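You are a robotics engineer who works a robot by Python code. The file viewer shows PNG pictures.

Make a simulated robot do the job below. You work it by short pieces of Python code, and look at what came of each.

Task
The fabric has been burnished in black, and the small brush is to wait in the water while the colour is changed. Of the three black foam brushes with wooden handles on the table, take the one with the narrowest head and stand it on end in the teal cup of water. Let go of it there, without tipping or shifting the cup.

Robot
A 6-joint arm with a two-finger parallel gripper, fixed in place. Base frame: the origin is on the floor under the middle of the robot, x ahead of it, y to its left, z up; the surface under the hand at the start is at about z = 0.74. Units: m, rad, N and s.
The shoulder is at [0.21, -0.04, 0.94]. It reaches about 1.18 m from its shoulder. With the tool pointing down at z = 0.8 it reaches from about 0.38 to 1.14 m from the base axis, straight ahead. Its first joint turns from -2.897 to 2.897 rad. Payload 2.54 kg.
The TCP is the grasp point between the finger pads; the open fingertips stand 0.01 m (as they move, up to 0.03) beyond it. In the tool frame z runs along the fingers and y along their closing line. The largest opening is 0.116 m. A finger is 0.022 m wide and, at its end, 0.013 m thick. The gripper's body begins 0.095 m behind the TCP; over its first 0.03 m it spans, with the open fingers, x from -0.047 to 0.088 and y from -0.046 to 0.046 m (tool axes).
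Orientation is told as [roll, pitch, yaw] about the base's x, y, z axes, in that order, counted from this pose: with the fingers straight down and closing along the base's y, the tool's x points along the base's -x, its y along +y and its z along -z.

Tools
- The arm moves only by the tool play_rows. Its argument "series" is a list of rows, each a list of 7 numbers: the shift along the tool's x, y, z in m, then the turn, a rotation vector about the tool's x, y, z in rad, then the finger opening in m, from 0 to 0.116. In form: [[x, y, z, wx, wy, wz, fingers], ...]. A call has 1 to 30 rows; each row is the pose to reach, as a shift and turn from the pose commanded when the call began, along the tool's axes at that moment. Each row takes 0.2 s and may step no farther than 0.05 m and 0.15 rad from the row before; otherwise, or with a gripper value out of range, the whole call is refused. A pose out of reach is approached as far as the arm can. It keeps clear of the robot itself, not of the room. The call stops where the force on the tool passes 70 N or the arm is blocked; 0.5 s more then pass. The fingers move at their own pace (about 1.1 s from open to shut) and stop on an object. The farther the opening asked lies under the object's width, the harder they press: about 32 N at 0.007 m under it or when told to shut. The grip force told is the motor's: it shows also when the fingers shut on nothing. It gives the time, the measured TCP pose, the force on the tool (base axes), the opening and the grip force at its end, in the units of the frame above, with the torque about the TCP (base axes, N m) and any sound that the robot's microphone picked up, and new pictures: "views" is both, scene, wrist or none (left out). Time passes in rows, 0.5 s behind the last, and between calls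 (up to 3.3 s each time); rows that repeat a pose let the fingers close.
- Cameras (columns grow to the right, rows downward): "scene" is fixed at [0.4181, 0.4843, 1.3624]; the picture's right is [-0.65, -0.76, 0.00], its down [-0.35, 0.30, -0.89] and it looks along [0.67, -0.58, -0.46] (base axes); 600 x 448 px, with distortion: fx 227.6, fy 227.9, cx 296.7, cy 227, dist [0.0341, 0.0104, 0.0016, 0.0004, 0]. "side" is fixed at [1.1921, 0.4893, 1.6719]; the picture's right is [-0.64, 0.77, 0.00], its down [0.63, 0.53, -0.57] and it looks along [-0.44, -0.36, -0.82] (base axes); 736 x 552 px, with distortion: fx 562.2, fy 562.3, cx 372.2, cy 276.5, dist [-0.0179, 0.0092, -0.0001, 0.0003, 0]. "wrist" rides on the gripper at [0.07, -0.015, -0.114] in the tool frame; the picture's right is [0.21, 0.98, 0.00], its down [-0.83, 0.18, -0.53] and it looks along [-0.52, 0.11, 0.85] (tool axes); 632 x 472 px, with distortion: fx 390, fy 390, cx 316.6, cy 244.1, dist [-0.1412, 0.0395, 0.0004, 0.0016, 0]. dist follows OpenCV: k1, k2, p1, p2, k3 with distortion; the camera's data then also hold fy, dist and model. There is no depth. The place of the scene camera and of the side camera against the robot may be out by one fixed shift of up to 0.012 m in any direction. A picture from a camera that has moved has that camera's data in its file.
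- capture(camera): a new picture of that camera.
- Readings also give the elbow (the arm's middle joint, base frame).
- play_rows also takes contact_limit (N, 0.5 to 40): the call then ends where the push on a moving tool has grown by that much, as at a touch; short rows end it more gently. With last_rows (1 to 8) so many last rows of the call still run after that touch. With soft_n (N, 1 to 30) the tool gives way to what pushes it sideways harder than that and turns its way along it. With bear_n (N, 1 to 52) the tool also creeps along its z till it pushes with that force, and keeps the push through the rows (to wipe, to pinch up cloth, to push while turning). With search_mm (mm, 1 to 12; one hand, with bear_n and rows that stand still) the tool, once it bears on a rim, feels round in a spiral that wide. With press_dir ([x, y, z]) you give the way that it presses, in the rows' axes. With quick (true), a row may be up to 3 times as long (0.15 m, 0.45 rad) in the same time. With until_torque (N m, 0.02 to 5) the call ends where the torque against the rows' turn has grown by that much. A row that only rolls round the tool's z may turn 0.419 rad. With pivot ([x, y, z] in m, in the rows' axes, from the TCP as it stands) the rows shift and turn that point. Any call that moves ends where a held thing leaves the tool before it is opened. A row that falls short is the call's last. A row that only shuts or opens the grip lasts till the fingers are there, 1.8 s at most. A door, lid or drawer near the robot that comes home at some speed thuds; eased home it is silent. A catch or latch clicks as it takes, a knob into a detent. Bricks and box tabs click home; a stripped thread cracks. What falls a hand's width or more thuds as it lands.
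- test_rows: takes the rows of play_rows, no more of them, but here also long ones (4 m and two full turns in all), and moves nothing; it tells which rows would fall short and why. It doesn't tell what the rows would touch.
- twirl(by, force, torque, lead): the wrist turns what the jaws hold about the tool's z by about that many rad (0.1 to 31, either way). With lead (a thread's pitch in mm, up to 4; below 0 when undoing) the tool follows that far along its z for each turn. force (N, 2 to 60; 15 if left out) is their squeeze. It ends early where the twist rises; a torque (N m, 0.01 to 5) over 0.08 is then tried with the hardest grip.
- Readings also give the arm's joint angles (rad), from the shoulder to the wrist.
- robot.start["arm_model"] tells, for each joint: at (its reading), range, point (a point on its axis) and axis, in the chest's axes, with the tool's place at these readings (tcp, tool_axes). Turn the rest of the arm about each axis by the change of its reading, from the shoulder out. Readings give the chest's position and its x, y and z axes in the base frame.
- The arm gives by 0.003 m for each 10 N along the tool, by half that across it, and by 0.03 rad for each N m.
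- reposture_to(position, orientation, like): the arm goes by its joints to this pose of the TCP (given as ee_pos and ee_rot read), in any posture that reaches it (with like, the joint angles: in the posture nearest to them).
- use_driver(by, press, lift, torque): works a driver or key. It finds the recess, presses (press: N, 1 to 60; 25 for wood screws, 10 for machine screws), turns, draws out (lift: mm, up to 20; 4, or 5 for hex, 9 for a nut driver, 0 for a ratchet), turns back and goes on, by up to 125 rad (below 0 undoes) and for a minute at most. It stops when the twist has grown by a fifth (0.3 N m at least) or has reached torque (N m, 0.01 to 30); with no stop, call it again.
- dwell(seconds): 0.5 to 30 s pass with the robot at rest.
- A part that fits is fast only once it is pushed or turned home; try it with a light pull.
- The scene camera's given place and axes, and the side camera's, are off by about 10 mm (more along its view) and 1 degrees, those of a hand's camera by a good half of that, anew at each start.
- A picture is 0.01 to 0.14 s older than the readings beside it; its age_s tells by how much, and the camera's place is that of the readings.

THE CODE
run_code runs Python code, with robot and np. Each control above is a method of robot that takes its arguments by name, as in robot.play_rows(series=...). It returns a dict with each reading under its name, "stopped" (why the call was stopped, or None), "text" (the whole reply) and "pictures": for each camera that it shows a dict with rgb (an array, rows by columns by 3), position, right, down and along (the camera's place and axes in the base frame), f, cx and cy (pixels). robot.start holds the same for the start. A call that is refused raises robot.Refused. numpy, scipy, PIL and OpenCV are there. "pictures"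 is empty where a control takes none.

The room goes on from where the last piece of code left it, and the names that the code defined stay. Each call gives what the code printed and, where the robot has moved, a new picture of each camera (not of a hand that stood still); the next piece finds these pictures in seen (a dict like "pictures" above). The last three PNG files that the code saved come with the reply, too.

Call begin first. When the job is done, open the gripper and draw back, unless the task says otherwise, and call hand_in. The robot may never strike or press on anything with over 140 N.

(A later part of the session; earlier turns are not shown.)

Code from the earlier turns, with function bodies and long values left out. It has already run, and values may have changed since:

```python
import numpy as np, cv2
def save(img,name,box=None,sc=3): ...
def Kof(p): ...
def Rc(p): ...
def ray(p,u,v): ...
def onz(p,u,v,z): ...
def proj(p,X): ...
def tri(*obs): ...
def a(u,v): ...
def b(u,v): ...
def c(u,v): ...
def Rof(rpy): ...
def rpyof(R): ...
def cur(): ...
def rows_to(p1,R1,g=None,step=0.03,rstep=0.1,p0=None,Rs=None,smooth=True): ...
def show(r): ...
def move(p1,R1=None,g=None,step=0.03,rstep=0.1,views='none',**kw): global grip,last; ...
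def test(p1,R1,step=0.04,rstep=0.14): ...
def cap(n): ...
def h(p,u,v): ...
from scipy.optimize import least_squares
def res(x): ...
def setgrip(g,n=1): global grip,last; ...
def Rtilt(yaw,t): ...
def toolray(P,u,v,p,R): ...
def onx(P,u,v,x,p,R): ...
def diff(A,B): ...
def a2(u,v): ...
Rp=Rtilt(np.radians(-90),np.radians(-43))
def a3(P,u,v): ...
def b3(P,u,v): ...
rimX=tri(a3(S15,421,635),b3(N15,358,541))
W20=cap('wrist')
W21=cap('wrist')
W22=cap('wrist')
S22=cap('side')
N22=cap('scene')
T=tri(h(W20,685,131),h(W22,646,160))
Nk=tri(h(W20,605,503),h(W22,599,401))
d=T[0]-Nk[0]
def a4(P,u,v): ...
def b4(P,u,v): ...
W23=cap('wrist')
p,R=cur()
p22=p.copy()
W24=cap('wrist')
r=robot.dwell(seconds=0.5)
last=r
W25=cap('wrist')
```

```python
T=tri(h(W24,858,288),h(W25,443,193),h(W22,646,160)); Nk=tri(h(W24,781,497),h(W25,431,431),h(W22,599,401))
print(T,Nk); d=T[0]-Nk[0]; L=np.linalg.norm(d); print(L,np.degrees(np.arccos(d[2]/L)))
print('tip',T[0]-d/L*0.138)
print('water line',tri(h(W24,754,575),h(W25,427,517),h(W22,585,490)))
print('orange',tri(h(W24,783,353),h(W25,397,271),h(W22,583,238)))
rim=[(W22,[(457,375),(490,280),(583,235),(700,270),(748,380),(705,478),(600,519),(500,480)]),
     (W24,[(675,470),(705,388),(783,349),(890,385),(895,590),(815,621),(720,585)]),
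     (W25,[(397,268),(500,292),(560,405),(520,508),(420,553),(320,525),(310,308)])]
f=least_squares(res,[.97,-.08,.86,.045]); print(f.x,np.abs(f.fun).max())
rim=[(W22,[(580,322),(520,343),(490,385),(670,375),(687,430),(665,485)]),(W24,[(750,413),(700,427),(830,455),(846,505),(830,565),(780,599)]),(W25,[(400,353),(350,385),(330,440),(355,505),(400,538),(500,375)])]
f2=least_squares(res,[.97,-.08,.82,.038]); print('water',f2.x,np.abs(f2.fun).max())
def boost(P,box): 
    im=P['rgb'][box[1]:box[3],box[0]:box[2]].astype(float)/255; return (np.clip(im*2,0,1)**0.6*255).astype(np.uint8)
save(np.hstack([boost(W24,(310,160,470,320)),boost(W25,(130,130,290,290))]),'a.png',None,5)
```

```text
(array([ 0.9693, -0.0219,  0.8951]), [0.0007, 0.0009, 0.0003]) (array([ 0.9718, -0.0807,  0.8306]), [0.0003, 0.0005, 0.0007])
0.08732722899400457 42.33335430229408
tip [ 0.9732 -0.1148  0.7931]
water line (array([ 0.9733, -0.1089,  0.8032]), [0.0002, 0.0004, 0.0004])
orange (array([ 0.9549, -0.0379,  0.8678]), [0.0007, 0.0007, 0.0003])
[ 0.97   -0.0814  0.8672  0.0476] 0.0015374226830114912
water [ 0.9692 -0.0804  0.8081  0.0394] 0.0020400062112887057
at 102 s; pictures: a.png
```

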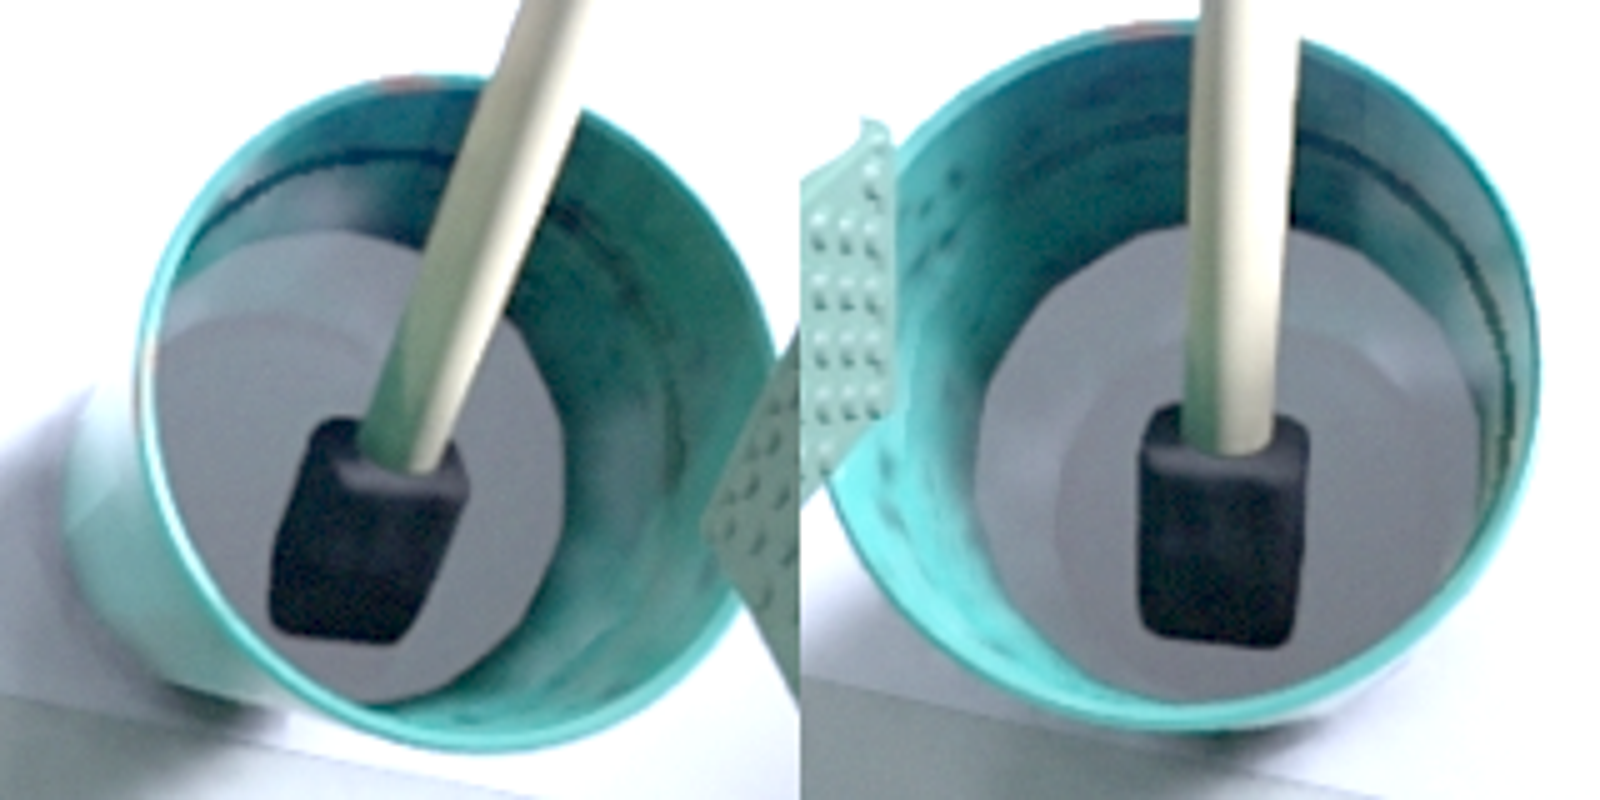

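```python
Rv=Rtilt(np.radians(-90),np.radians(-5))
setgrip(0.003,2)
move([0.9738,-0.0935,0.97],Rv,step=0.015,rstep=0.06)
move([0.9738,-0.0935,0.90],Rv,step=0.006,contact_limit=1.8)
p26,R26=cur(); W26=cap('wrist'); S26=cap('side'); N26=cap('scene')
save(W26['rgb'],'a.png',None,2); save(S26['rgb'],'b.png',(130,210,260,350),7); save(N26['rgb'],'c.png',(270,190,360,280),10)
```

```text
{'stopped': None, 'time': 104.1, 'ee_pos': [1.0317, -0.1189, 0.9811], 'ee_rot': [-0.003, 0.751, -1.572], 'ft_force': [0.9, 0.6, -0.1], 'wrist_torque': [-0.05, -0.01, 0.02], 'opening': 0.0036, 'gripper_force': 0.0, 'joint angles': [0.29, 0.953, 0.0, 1.66, 0.728, 1.768, 1.356], 'elbow': [0.56, -0.1424, 1.1995]}
['mean force: [-0.21, 0.09, -0.03]']
{'stopped': None, 'time': 107.0, 'ee_pos': [0.9749, -0.0945, 0.9723], 'ee_rot': [0.004, 0.09, -1.572], 'ft_force': [-0.2, -0.4, 0.5], 'wrist_torque': [0.0, -0.04, 0.01], 'opening': 0.0036, 'gripper_force': 0.1, 'joint angles': [0.099, 0.672, 0.0, 1.752, 0.089, 1.574, 1.471], 'elbow': [0.4864, -0.0693, 1.286]}
{'stopped': None, 'time': 110.6, 'ee_pos': [0.9736, -0.0941, 0.8991], 'ee_rot': [-0.002, 0.085, -1.569], 'ft_force': [0.1, 0.8, -0.7], 'wrist_torque': [0.01, -0.03, 0.02], 'opening': 0.0036, 'gripper_force': 0.0, 'joint angles': [0.096, 0.719, 0.0, 1.908, 0.084, 1.58, 1.475], 'elbow': [0.5001, -0.0652, 1.2774]}
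at 111 s; pictures: scene, wrist, side, a.png, b.png, c.png
```

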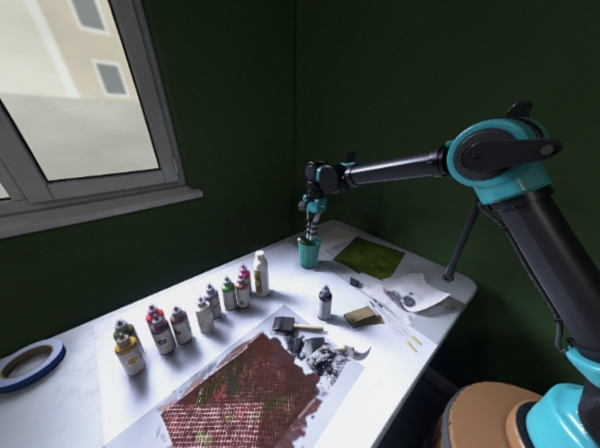

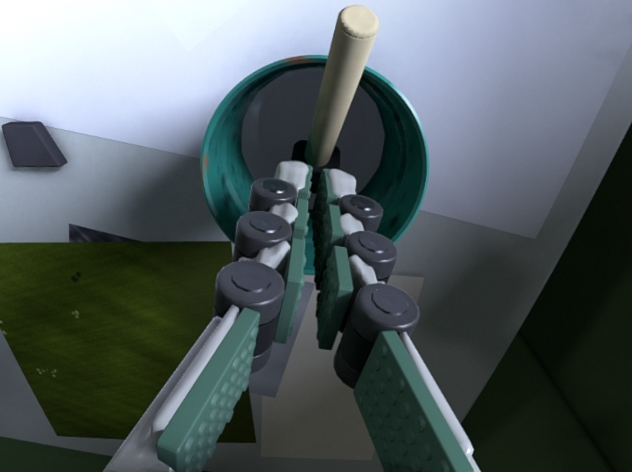

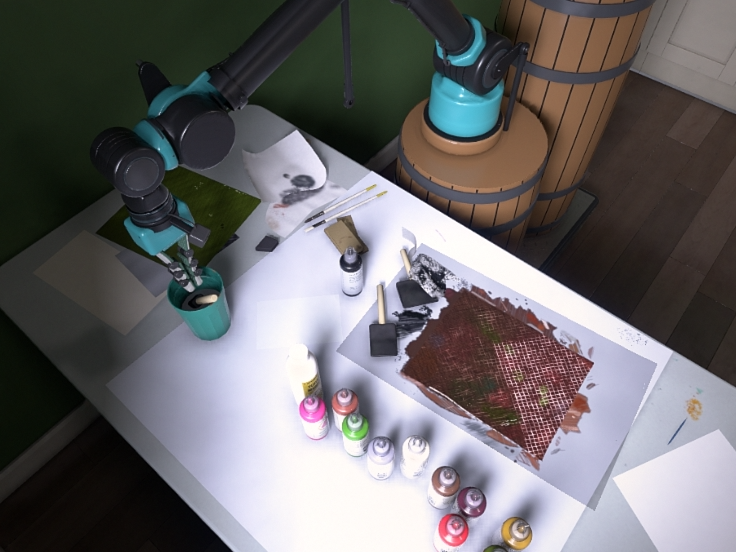

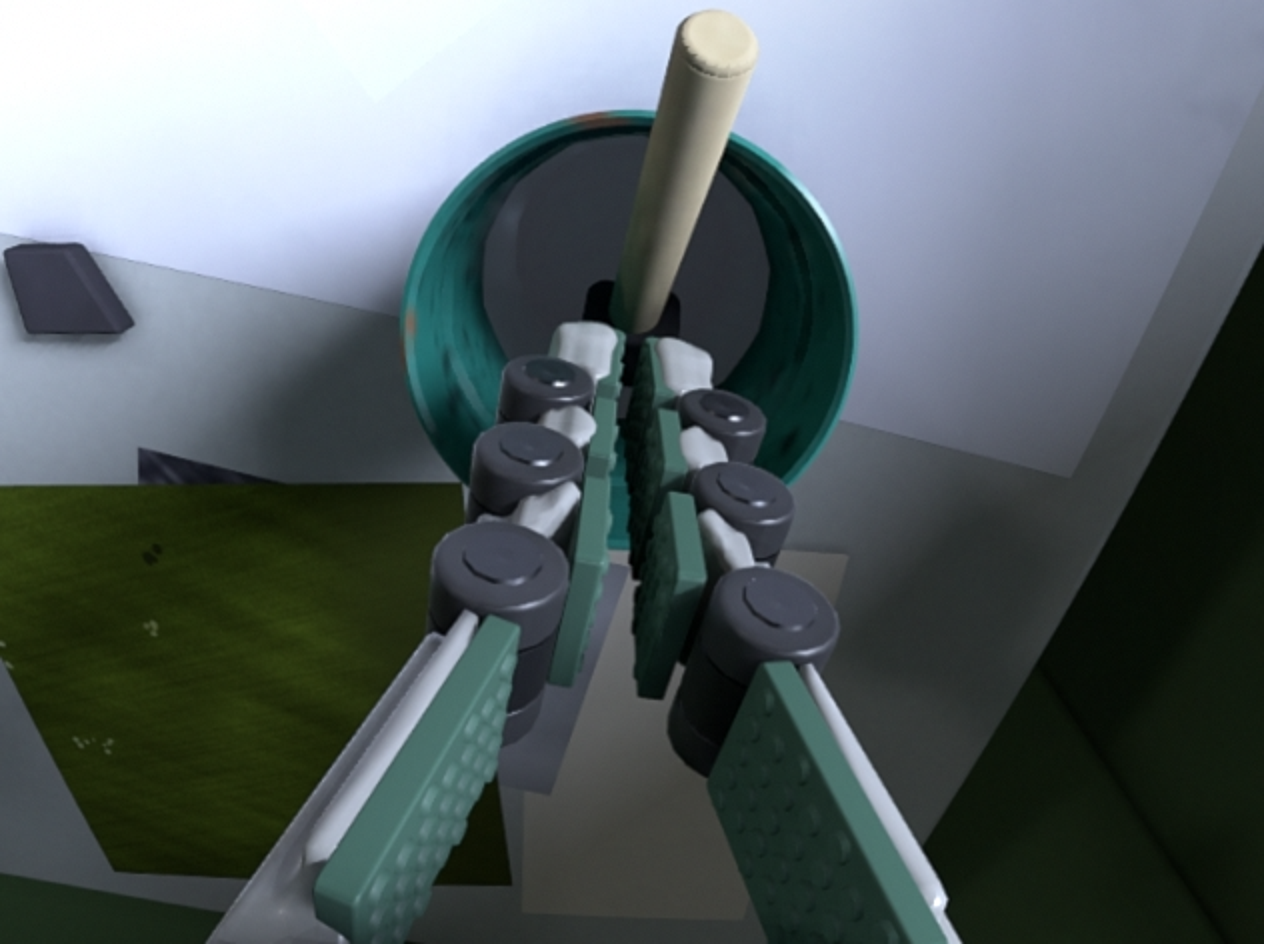

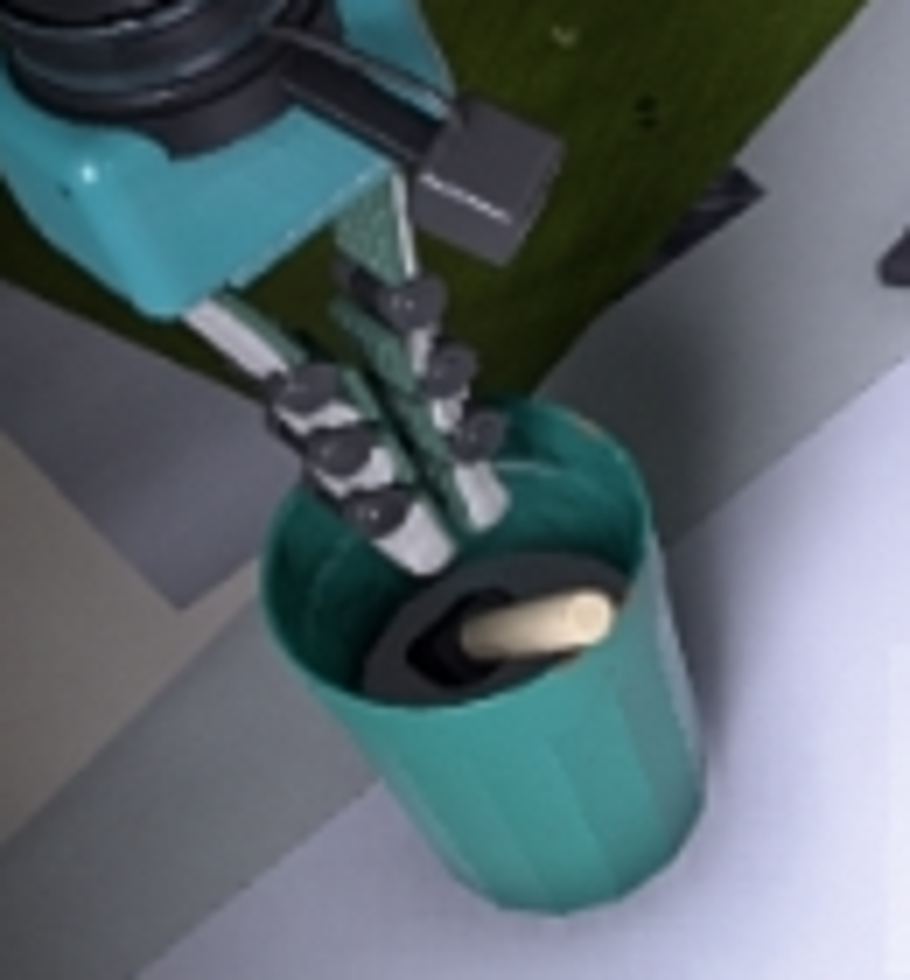

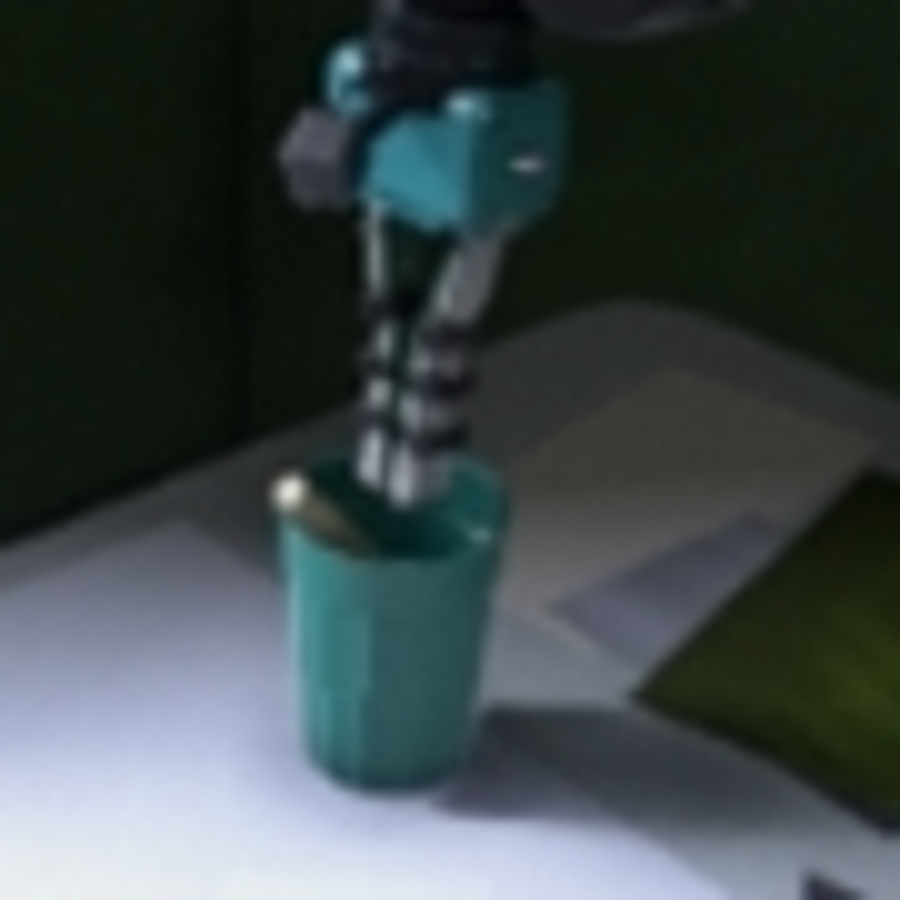

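```python
p,R=cur()
move([p[0],p[1],0.876],R,step=0.002,contact_limit=1.2)
W27=cap('wrist')
if not last['stopped']:
    p,R=cur()
    move([p[0],p[1],0.862],R,step=0.0007,contact_limit=1.0)
p28,R28=cur(); W28=cap('wrist'); S28=cap('side')
save(np.hstack([W27['rgb'][0:300,170:470],W28['rgb'][0:300,170:470]]),'a.png',None,3); save(S28['rgb'],'b.png',(130,210,260,350),7)
```

```text
{'stopped': None, 'time': 113.4, 'ee_pos': [0.9712, -0.094, 0.8754], 'ee_rot': [-0.002, 0.085, -1.569], 'ft_force': [-0.4, 0.3, -0.1], 'wrist_torque': [0.02, 0.03, -0.01], 'opening': 0.0036, 'gripper_force': 0.0, 'joint angles': [0.098, 0.737, 0.0, 1.955, 0.084, 1.58, 1.475], 'elbow': [0.5083, -0.0701, 1.2713]}
{'stopped': None, 'time': 117.7, 'ee_pos': [0.9744, -0.0949, 0.8615], 'ee_rot': [-0.002, 0.085, -1.569], 'ft_force': [0.2, 0.0, -0.2], 'wrist_torque': [0.0, -0.02, 0.01], 'opening': 0.0036, 'gripper_force': 0.1, 'joint angles': [0.098, 0.754, 0.0, 1.979, 0.084, 1.58, 1.475], 'elbow': [0.5133, -0.0712, 1.2664]}
at 118 s; pictures: scene, wrist, side, a.png, b.png
```

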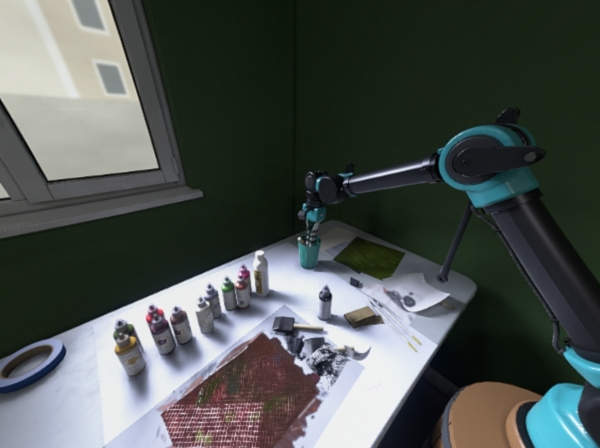

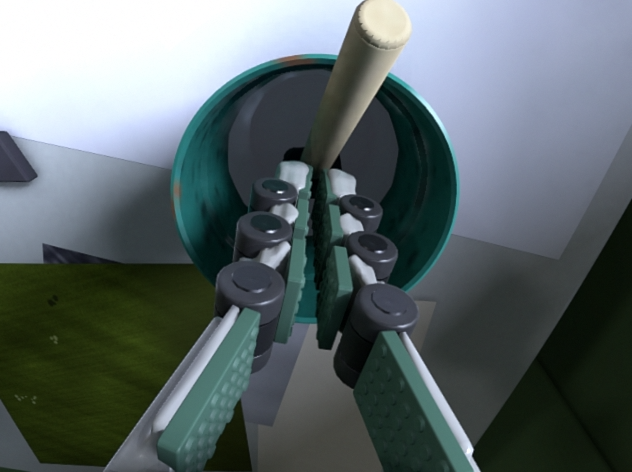

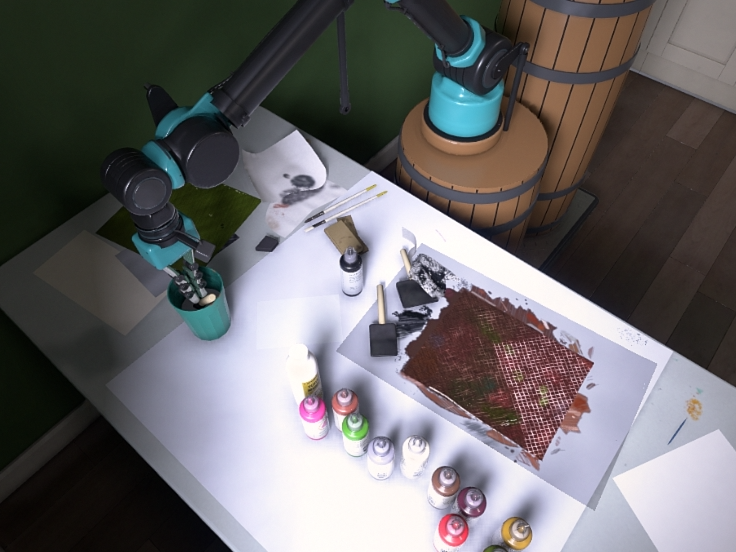

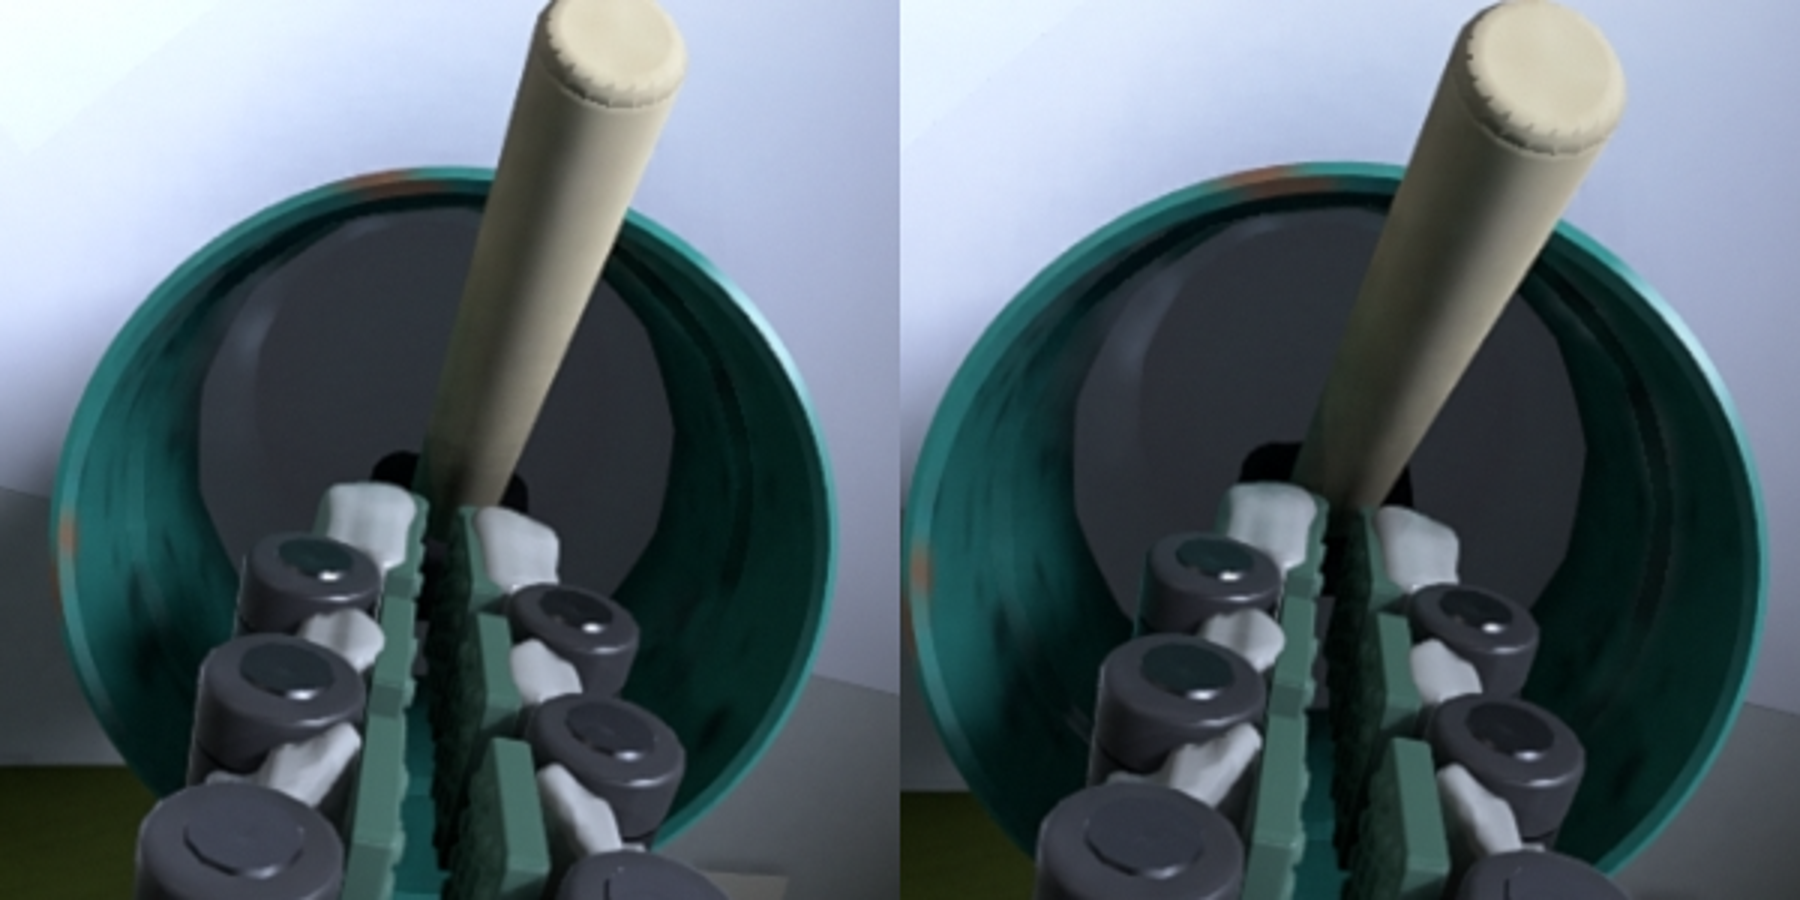

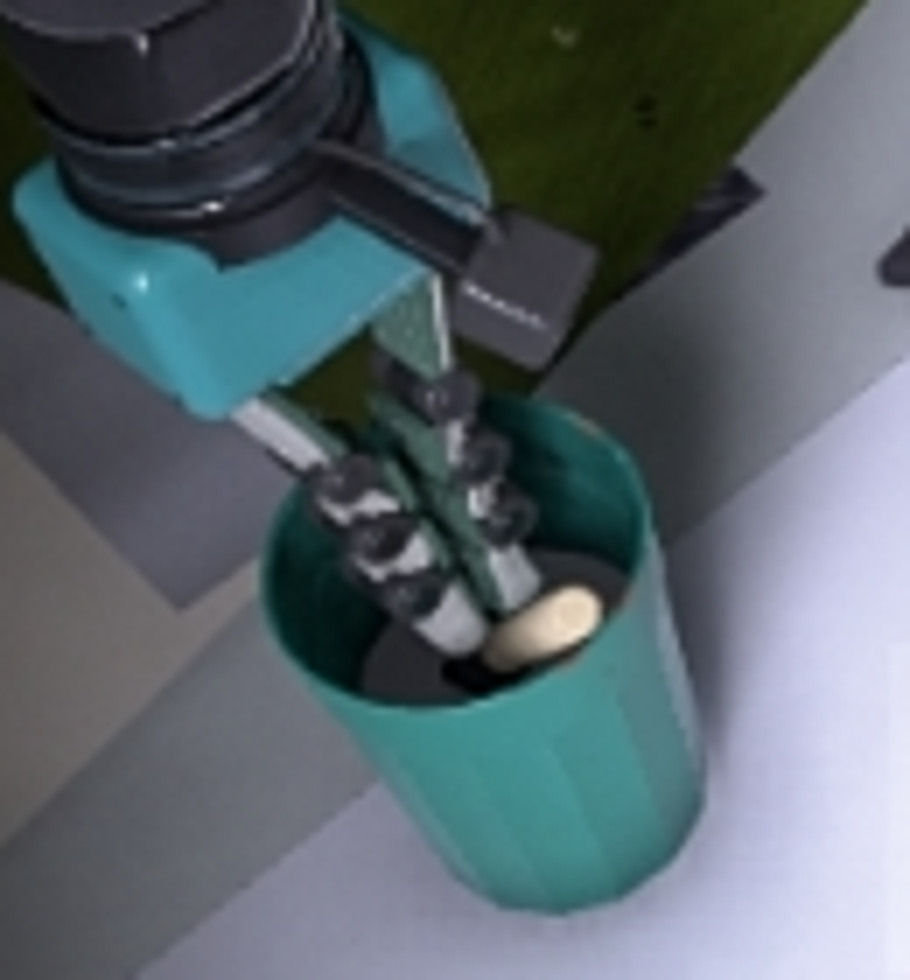

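```python
edge_t=np.array([0.011,0,0.03])
p,R=cur(); e=p+R@edge_t; print('edge',e)
Rv2=Rtilt(np.radians(-90),np.radians(10))
e1=np.array([0.9735,-0.0835,0.8305])
move(e1-Rv2@edge_t,Rv2,step=0.002,rstep=0.02,contact_limit=1.2)
W29=cap('wrist'); S29=cap('side')
if not last['stopped']:
    e2=np.array([0.9735,-0.089,0.821])
    move(e2-Rv2@edge_t,Rv2,step=0.0007,contact_limit=1.0)
p,R=cur(); print('edge',p+R@edge_t)
W30=cap('wrist'); S30=cap('side'); N30=cap('scene')
save(np.hstack([W29['rgb'][0:330,150:480],W30['rgb'][0:330,150:480]]),'a.png',None,2.7); save(np.hstack([S29['rgb'][230:350,140:250],S30['rgb'][230:350,140:250]]),'b.png',None,7);save(N30['rgb'],'c.png',(270,190,360,280),10)
```

```text
edge [ 0.9743 -0.0814  0.8325]
{'stopped': None, 'time': 121.2, 'ee_pos': [0.9718, -0.0879, 0.8626], 'ee_rot': [0.003, -0.174, -1.571], 'ft_force': [0.2, -0.9, -0.2], 'wrist_torque': [-0.01, -0.02, -0.01], 'opening': 0.0024, 'gripper_force': 0.7, 'joint angles': [0.007, 0.74, 0.0, 1.997, -0.175, 1.566, 1.566], 'elbow': [0.5096, -0.0413, 1.2713]}
{'stopped': None, 'time': 125.7, 'ee_pos': [0.9721, -0.0939, 0.8531], 'ee_rot': [0.003, -0.174, -1.571], 'ft_force': [0.1, 0.3, 0.5], 'wrist_torque': [0.02, -0.03, 0.0], 'opening': 0.0024, 'gripper_force': 1.5, 'joint angles': [0.014, 0.754, 0.0, 2.014, -0.175, 1.564, 1.557], 'elbow': [0.5152, -0.0439, 1.2654]}
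edge [ 0.9722 -0.0883  0.8216]
at 126 s; pictures: scene, wrist, side, a.png, b.png, c.png
```

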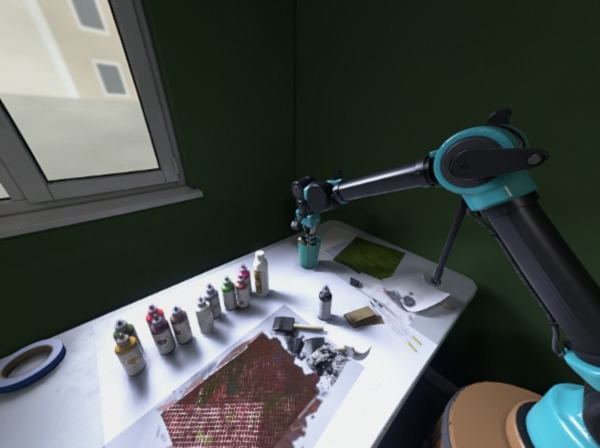

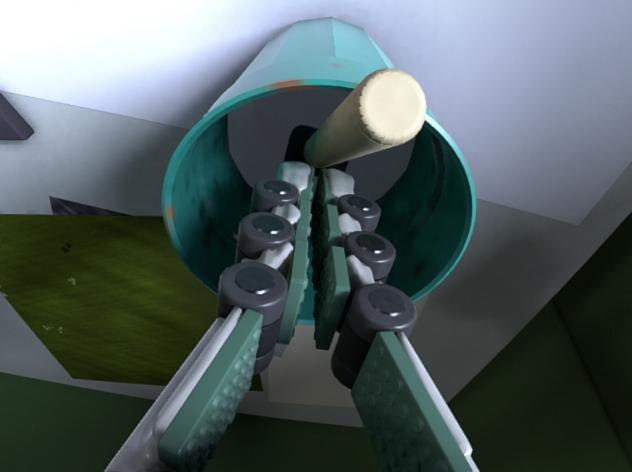

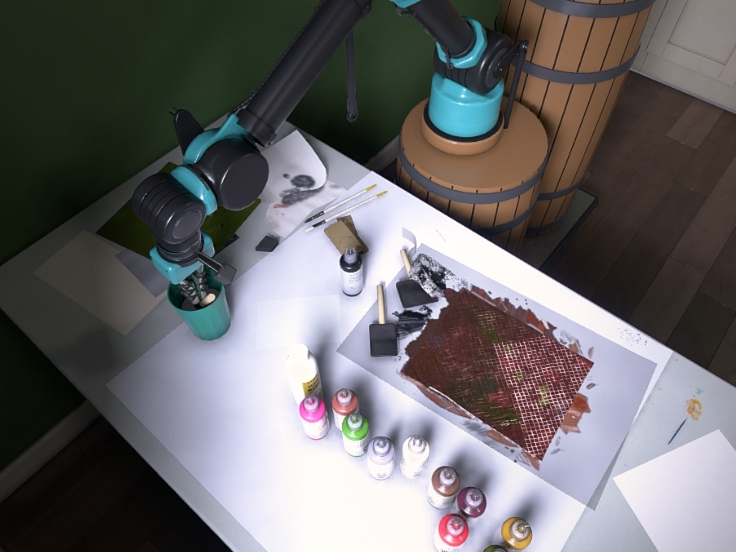

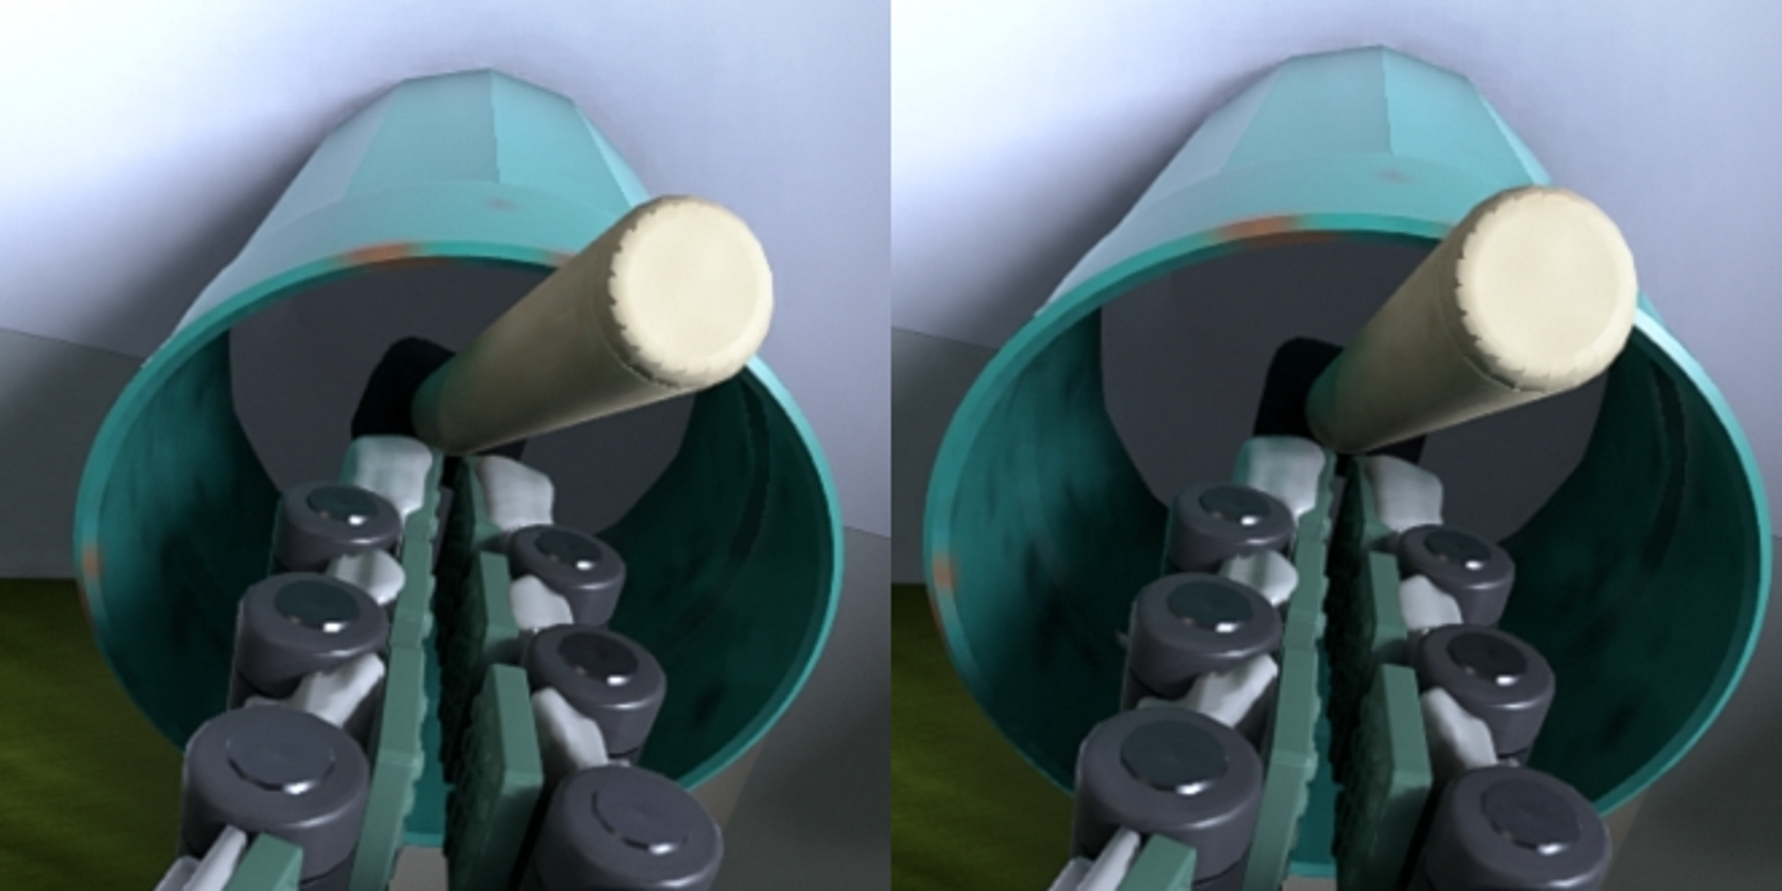

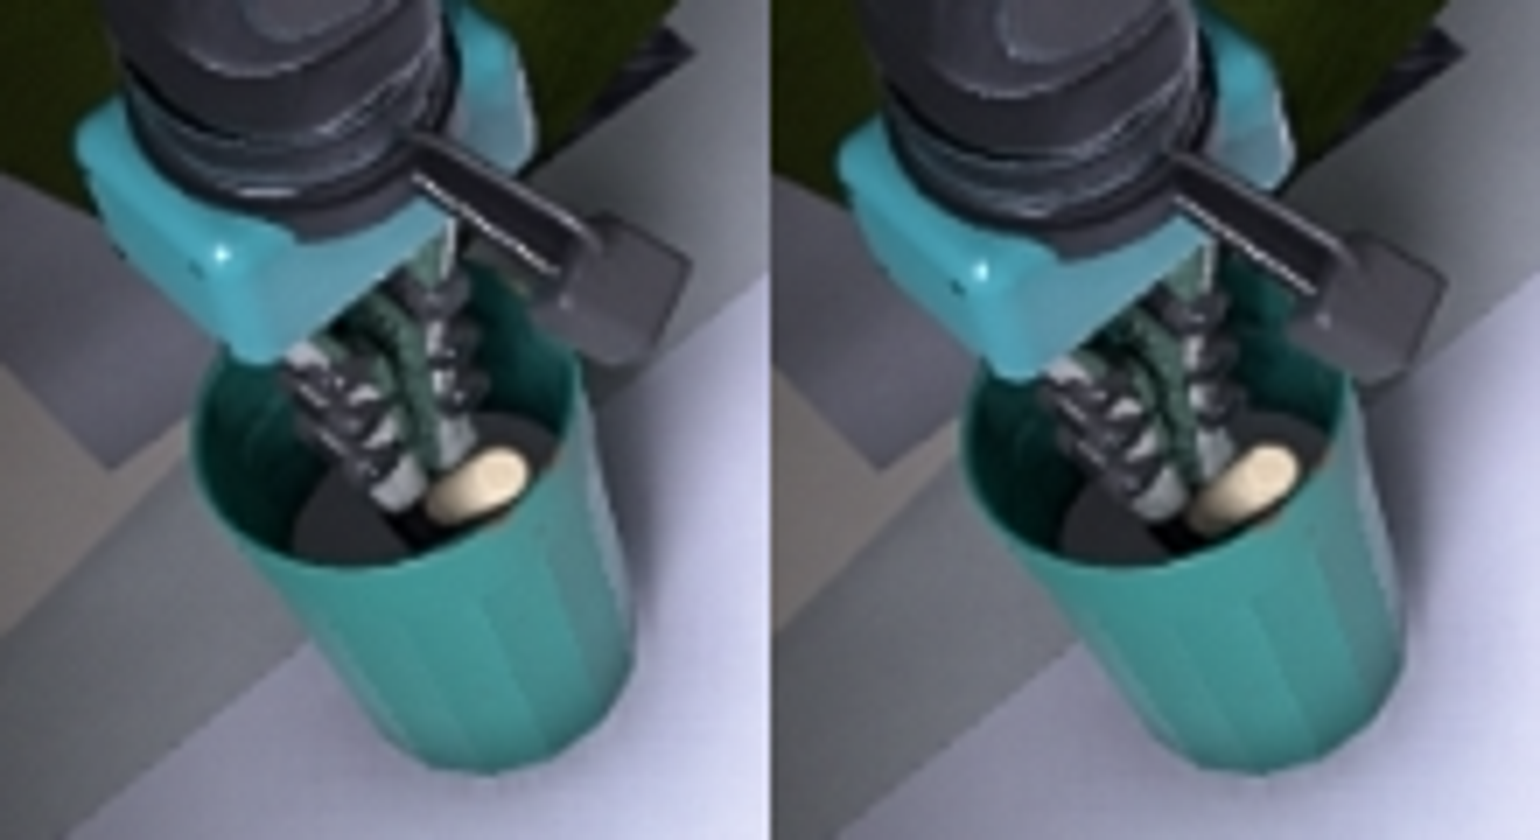

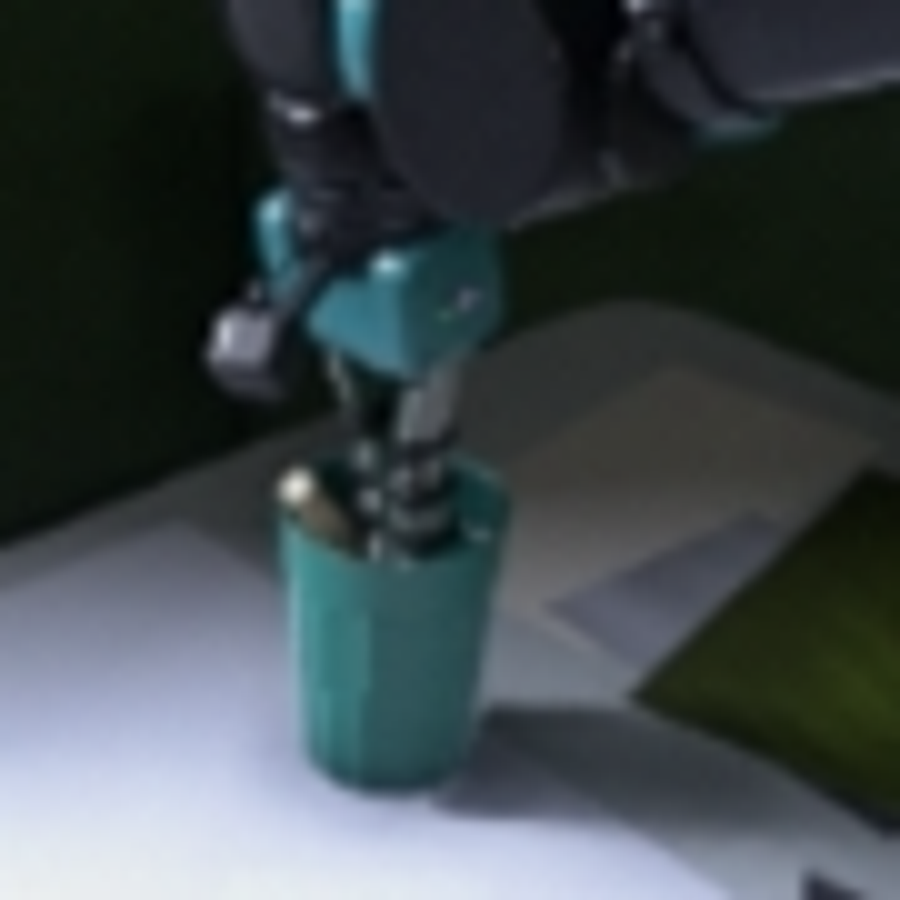

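```python
print('top-rim',tri((S30,140+502/7-.43,230+468/7-.43),b4(N30,296,485))[0]-rimX[0], 'was [0 .058 .0283]')
# top from apparent size in the wrist picture
def topfrom(P,u,v,dpx,D):
    o,d=ray(P,u,v); o1,d1=ray(P,u-dpx/2,v); o2,d2=ray(P,u+dpx/2,v); ang=np.arccos(d1@d2); return o+d*D/ang
o,_=ray(W26,358,22); d1=ray(W26,338,22)[1]; d2=ray(W26,378.5,22)[1]; D=np.linalg.norm(T[0]-o)*np.arccos(d1@d2); print('D',D)
print(topfrom(W26,358,22,40.5,D), topfrom(W29,150+691/2.7,291/2.7,165/2.7,D), topfrom(W30,150+(1545-891)/2.7,287/2.7,181/2.7,D))
save(boost(W30,(230,60,440,230)),'a.png',None,5)
```

```text
top-rim [0.001  0.0532 0.0285] was [0 .058 .0283]
D 0.011555826151521929
[ 0.9715 -0.0225  0.8953] [ 0.9776 -0.0239  0.8918] [ 0.9749 -0.0288  0.8874]
at 126 s; pictures: a.png
```

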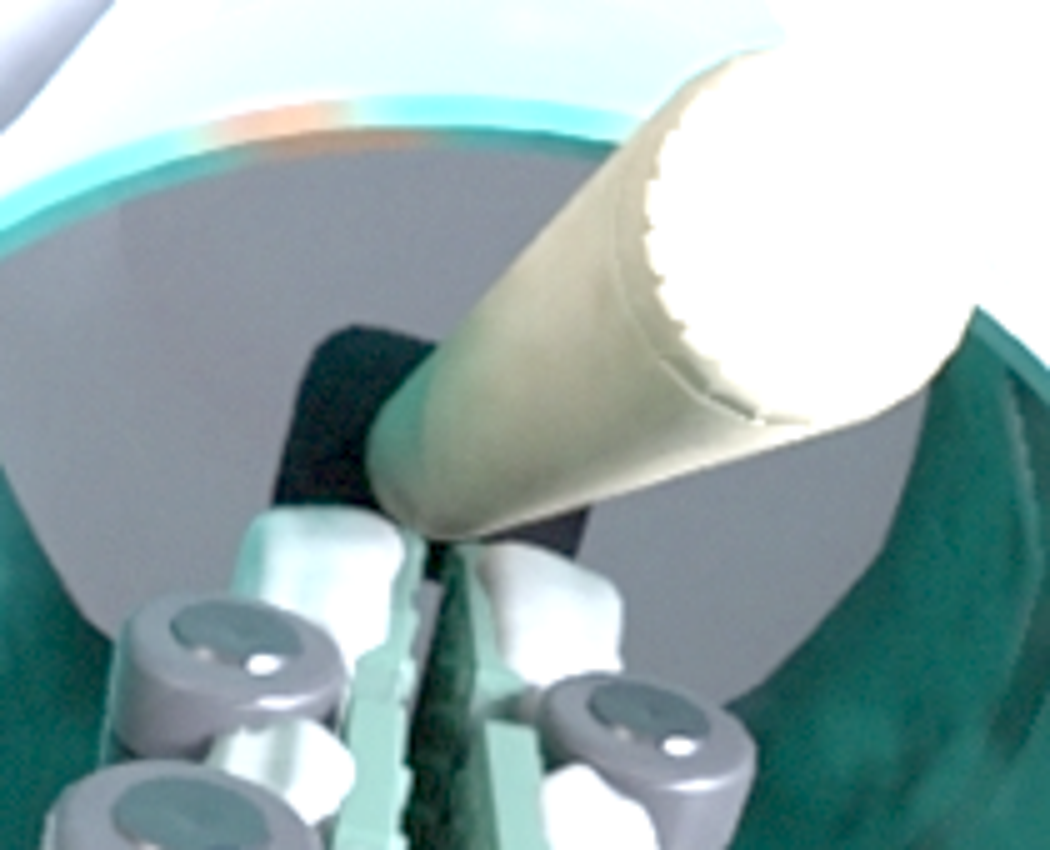

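```python
p,R=cur()
move(p+np.array([0,-0.003,-0.0035]),R,step=0.0005,contact_limit=1.0)
p,R=cur(); print('edge',p+R@edge_t); W31=cap('wrist')
move(p+np.array([0,-0.001,0.012]),R,step=0.00042)
W32=cap('wrist')
p,R=cur()
move(p+np.array([0,0.0,0.012]),R,step=0.0006)
W33=cap('wrist')
save(np.hstack([P['rgb'][0:330,150:480] for P in (W31,W32,W33)]),'a.png',None,1.9)
```

```text
{'stopped': None, 'time': 128.3, 'ee_pos': [0.9731, -0.0986, 0.8485], 'ee_rot': [0.003, -0.174, -1.571], 'ft_force': [-0.3, -0.1, 0.0], 'wrist_torque': [-0.01, -0.04, -0.01], 'opening': 0.0012, 'gripper_force': 0.0, 'joint angles': [0.019, 0.759, 0.0, 2.019, -0.175, 1.564, 1.552], 'elbow': [0.5174, -0.0446, 1.2628]}
edge [ 0.9732 -0.093   0.817 ]
{'stopped': None, 'time': 134.5, 'ee_pos': [0.9745, -0.0981, 0.8609], 'ee_rot': [0.003, -0.174, -1.571], 'ft_force': [0.2, 0.6, 0.1], 'wrist_torque': [0.04, 0.04, 0.01], 'opening': 0.0025, 'gripper_force': 0.0, 'joint angles': [0.021, 0.747, 0.0, 1.997, -0.175, 1.564, 1.552], 'elbow': [0.5119, -0.0469, 1.267]}
{'stopped': None, 'time': 138.8, 'ee_pos': [0.9733, -0.0989, 0.8731], 'ee_rot': [0.003, -0.174, -1.571], 'ft_force': [-0.2, 0.1, 0.7], 'wrist_torque': [-0.02, 0.0, 0.04], 'opening': 0.0025, 'gripper_force': 0.0, 'joint angles': [0.021, 0.737, 0.0, 1.974, -0.175, 1.564, 1.552], 'elbow': [0.5084, -0.0443, 1.2689]}
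at 139 s; pictures: scene, wrist, side, a.png
```

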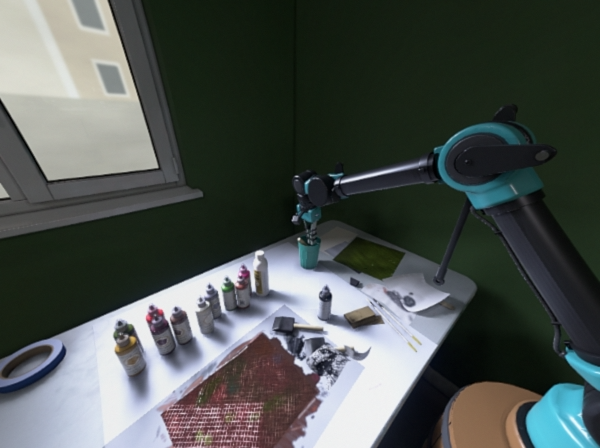

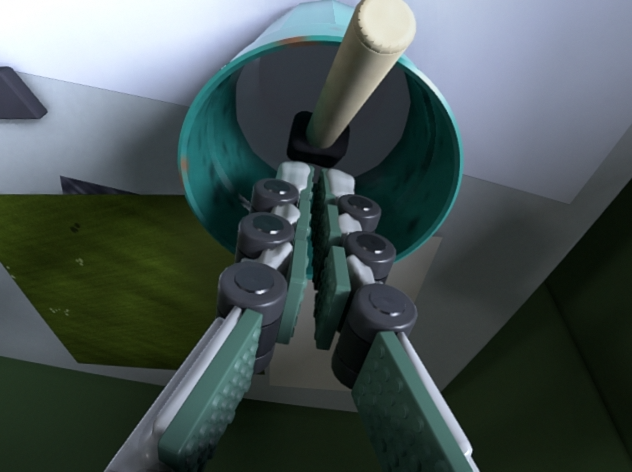

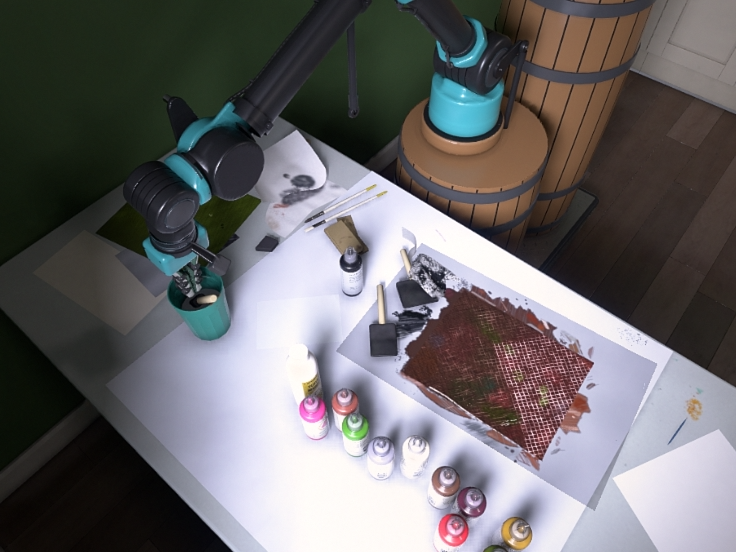

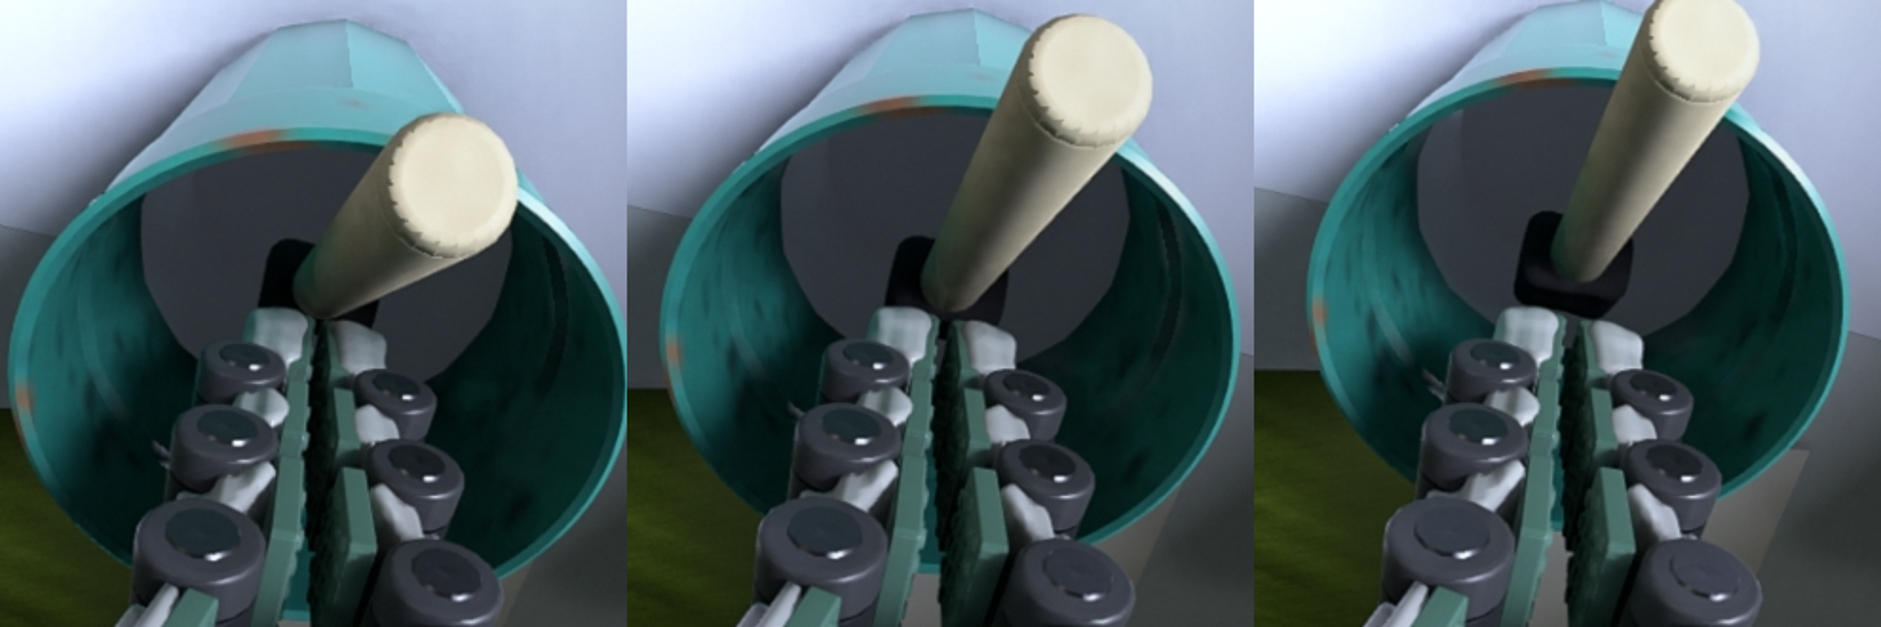

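```python
p,R=cur()
move([p[0],p[1]-0.002,0.93],R,step=0.004,contact_limit=2)
move([0.9725,-0.125,0.975],Rp,step=0.01,rstep=0.06)
setgrip(0.116)
move([0.8981,-0.1185,0.9818],Rp,step=0.015); r=robot.dwell(seconds=1.0); last=r
W34=cap('wrist')
move([1.0314,-0.1189,0.9816],Rp,step=0.015); r=robot.dwell(seconds=1.0); last=r
W35=cap('wrist'); S35=cap('side')
save(W34['rgb'],'a.png',None,2); save(W35['rgb'],'b.png',None,2); save(np.hstack([S22['rgb'][250:350,150:250],S35['rgb'][250:350,150:250]]),'c.png',None,7)
for P in (W34,W35): print(proj(P,[T[0],Nk[0]])*2+.5)
```

```text
{'stopped': None, 'time': 142.1, 'ee_pos': [0.9733, -0.0999, 0.9291], 'ee_rot': [0.003, -0.174, -1.571], 'ft_force': [0.3, -0.1, -0.1], 'wrist_torque': [0.02, 0.01, 0.0], 'opening': 0.0025, 'gripper_force': 0.0, 'joint angles': [0.023, 0.689, 0.0, 1.855, -0.175, 1.564, 1.55], 'elbow': [0.4924, -0.0441, 1.2847]}
{'stopped': None, 'time': 146.5, 'ee_pos': [0.9748, -0.1242, 0.9766], 'ee_rot': [-0.007, 0.748, -1.578], 'ft_force': [-0.2, 0.2, -0.6], 'wrist_torque': [0.0, 0.05, 0.02], 'opening': 0.0025, 'gripper_force': 0.2, 'joint angles': [0.318, 0.801, 0.0, 1.806, 0.721, 1.789, 1.337], 'elbow': [0.5173, -0.139, 1.2487]}
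{'stopped': None, 'time': 148.0, 'ee_pos': [0.9733, -0.1255, 0.9764], 'ee_rot': [-0.007, 0.748, -1.578], 'ft_force': [-0.6, -0.1, 0.3], 'wrist_torque': [-0.04, 0.0, 0.01], 'opening': 0.1156, 'gripper_force': 0.0, 'joint angles': [0.318, 0.801, 0.0, 1.806, 0.721, 1.789, 1.339], 'elbow': [0.5173, -0.139, 1.2487]}
['mean force: [-0.23, 0.13, -0.06]']
{'stopped': None, 'time': 149.6, 'ee_pos': [0.8982, -0.1174, 0.98], 'ee_rot': [-0.001, 0.758, -1.574], 'ft_force': [0.1, 0.0, 0.5], 'wrist_torque': [-0.01, -0.03, -0.01], 'opening': 0.1156, 'gripper_force': 0.0, 'joint angles': [0.344, 0.623, 0.0, 1.937, 0.726, 1.799, 1.318], 'elbow': [0.454, -0.1273, 1.3027]}
{'stopped': None, 'time': 152.8, 'ee_pos': [1.0317, -0.118, 0.9814], 'ee_rot': [0.001, 0.744, -1.563], 'ft_force': [0.2, 0.4, 0.7], 'wrist_torque': [-0.01, -0.03, 0.06], 'opening': 0.1156, 'gripper_force': 0.0, 'joint angles': [0.288, 0.953, 0.0, 1.655, 0.721, 1.766, 1.349], 'elbow': [0.5598, -0.1434, 1.1986]}
[[855.3762 283.0159]
 [777.7357 495.9048]]
[[440.1435 188.7039]
 [427.1696 424.269 ]]
at 154 s; pictures: scene, wrist, side, a.png, b.png, c.png
```

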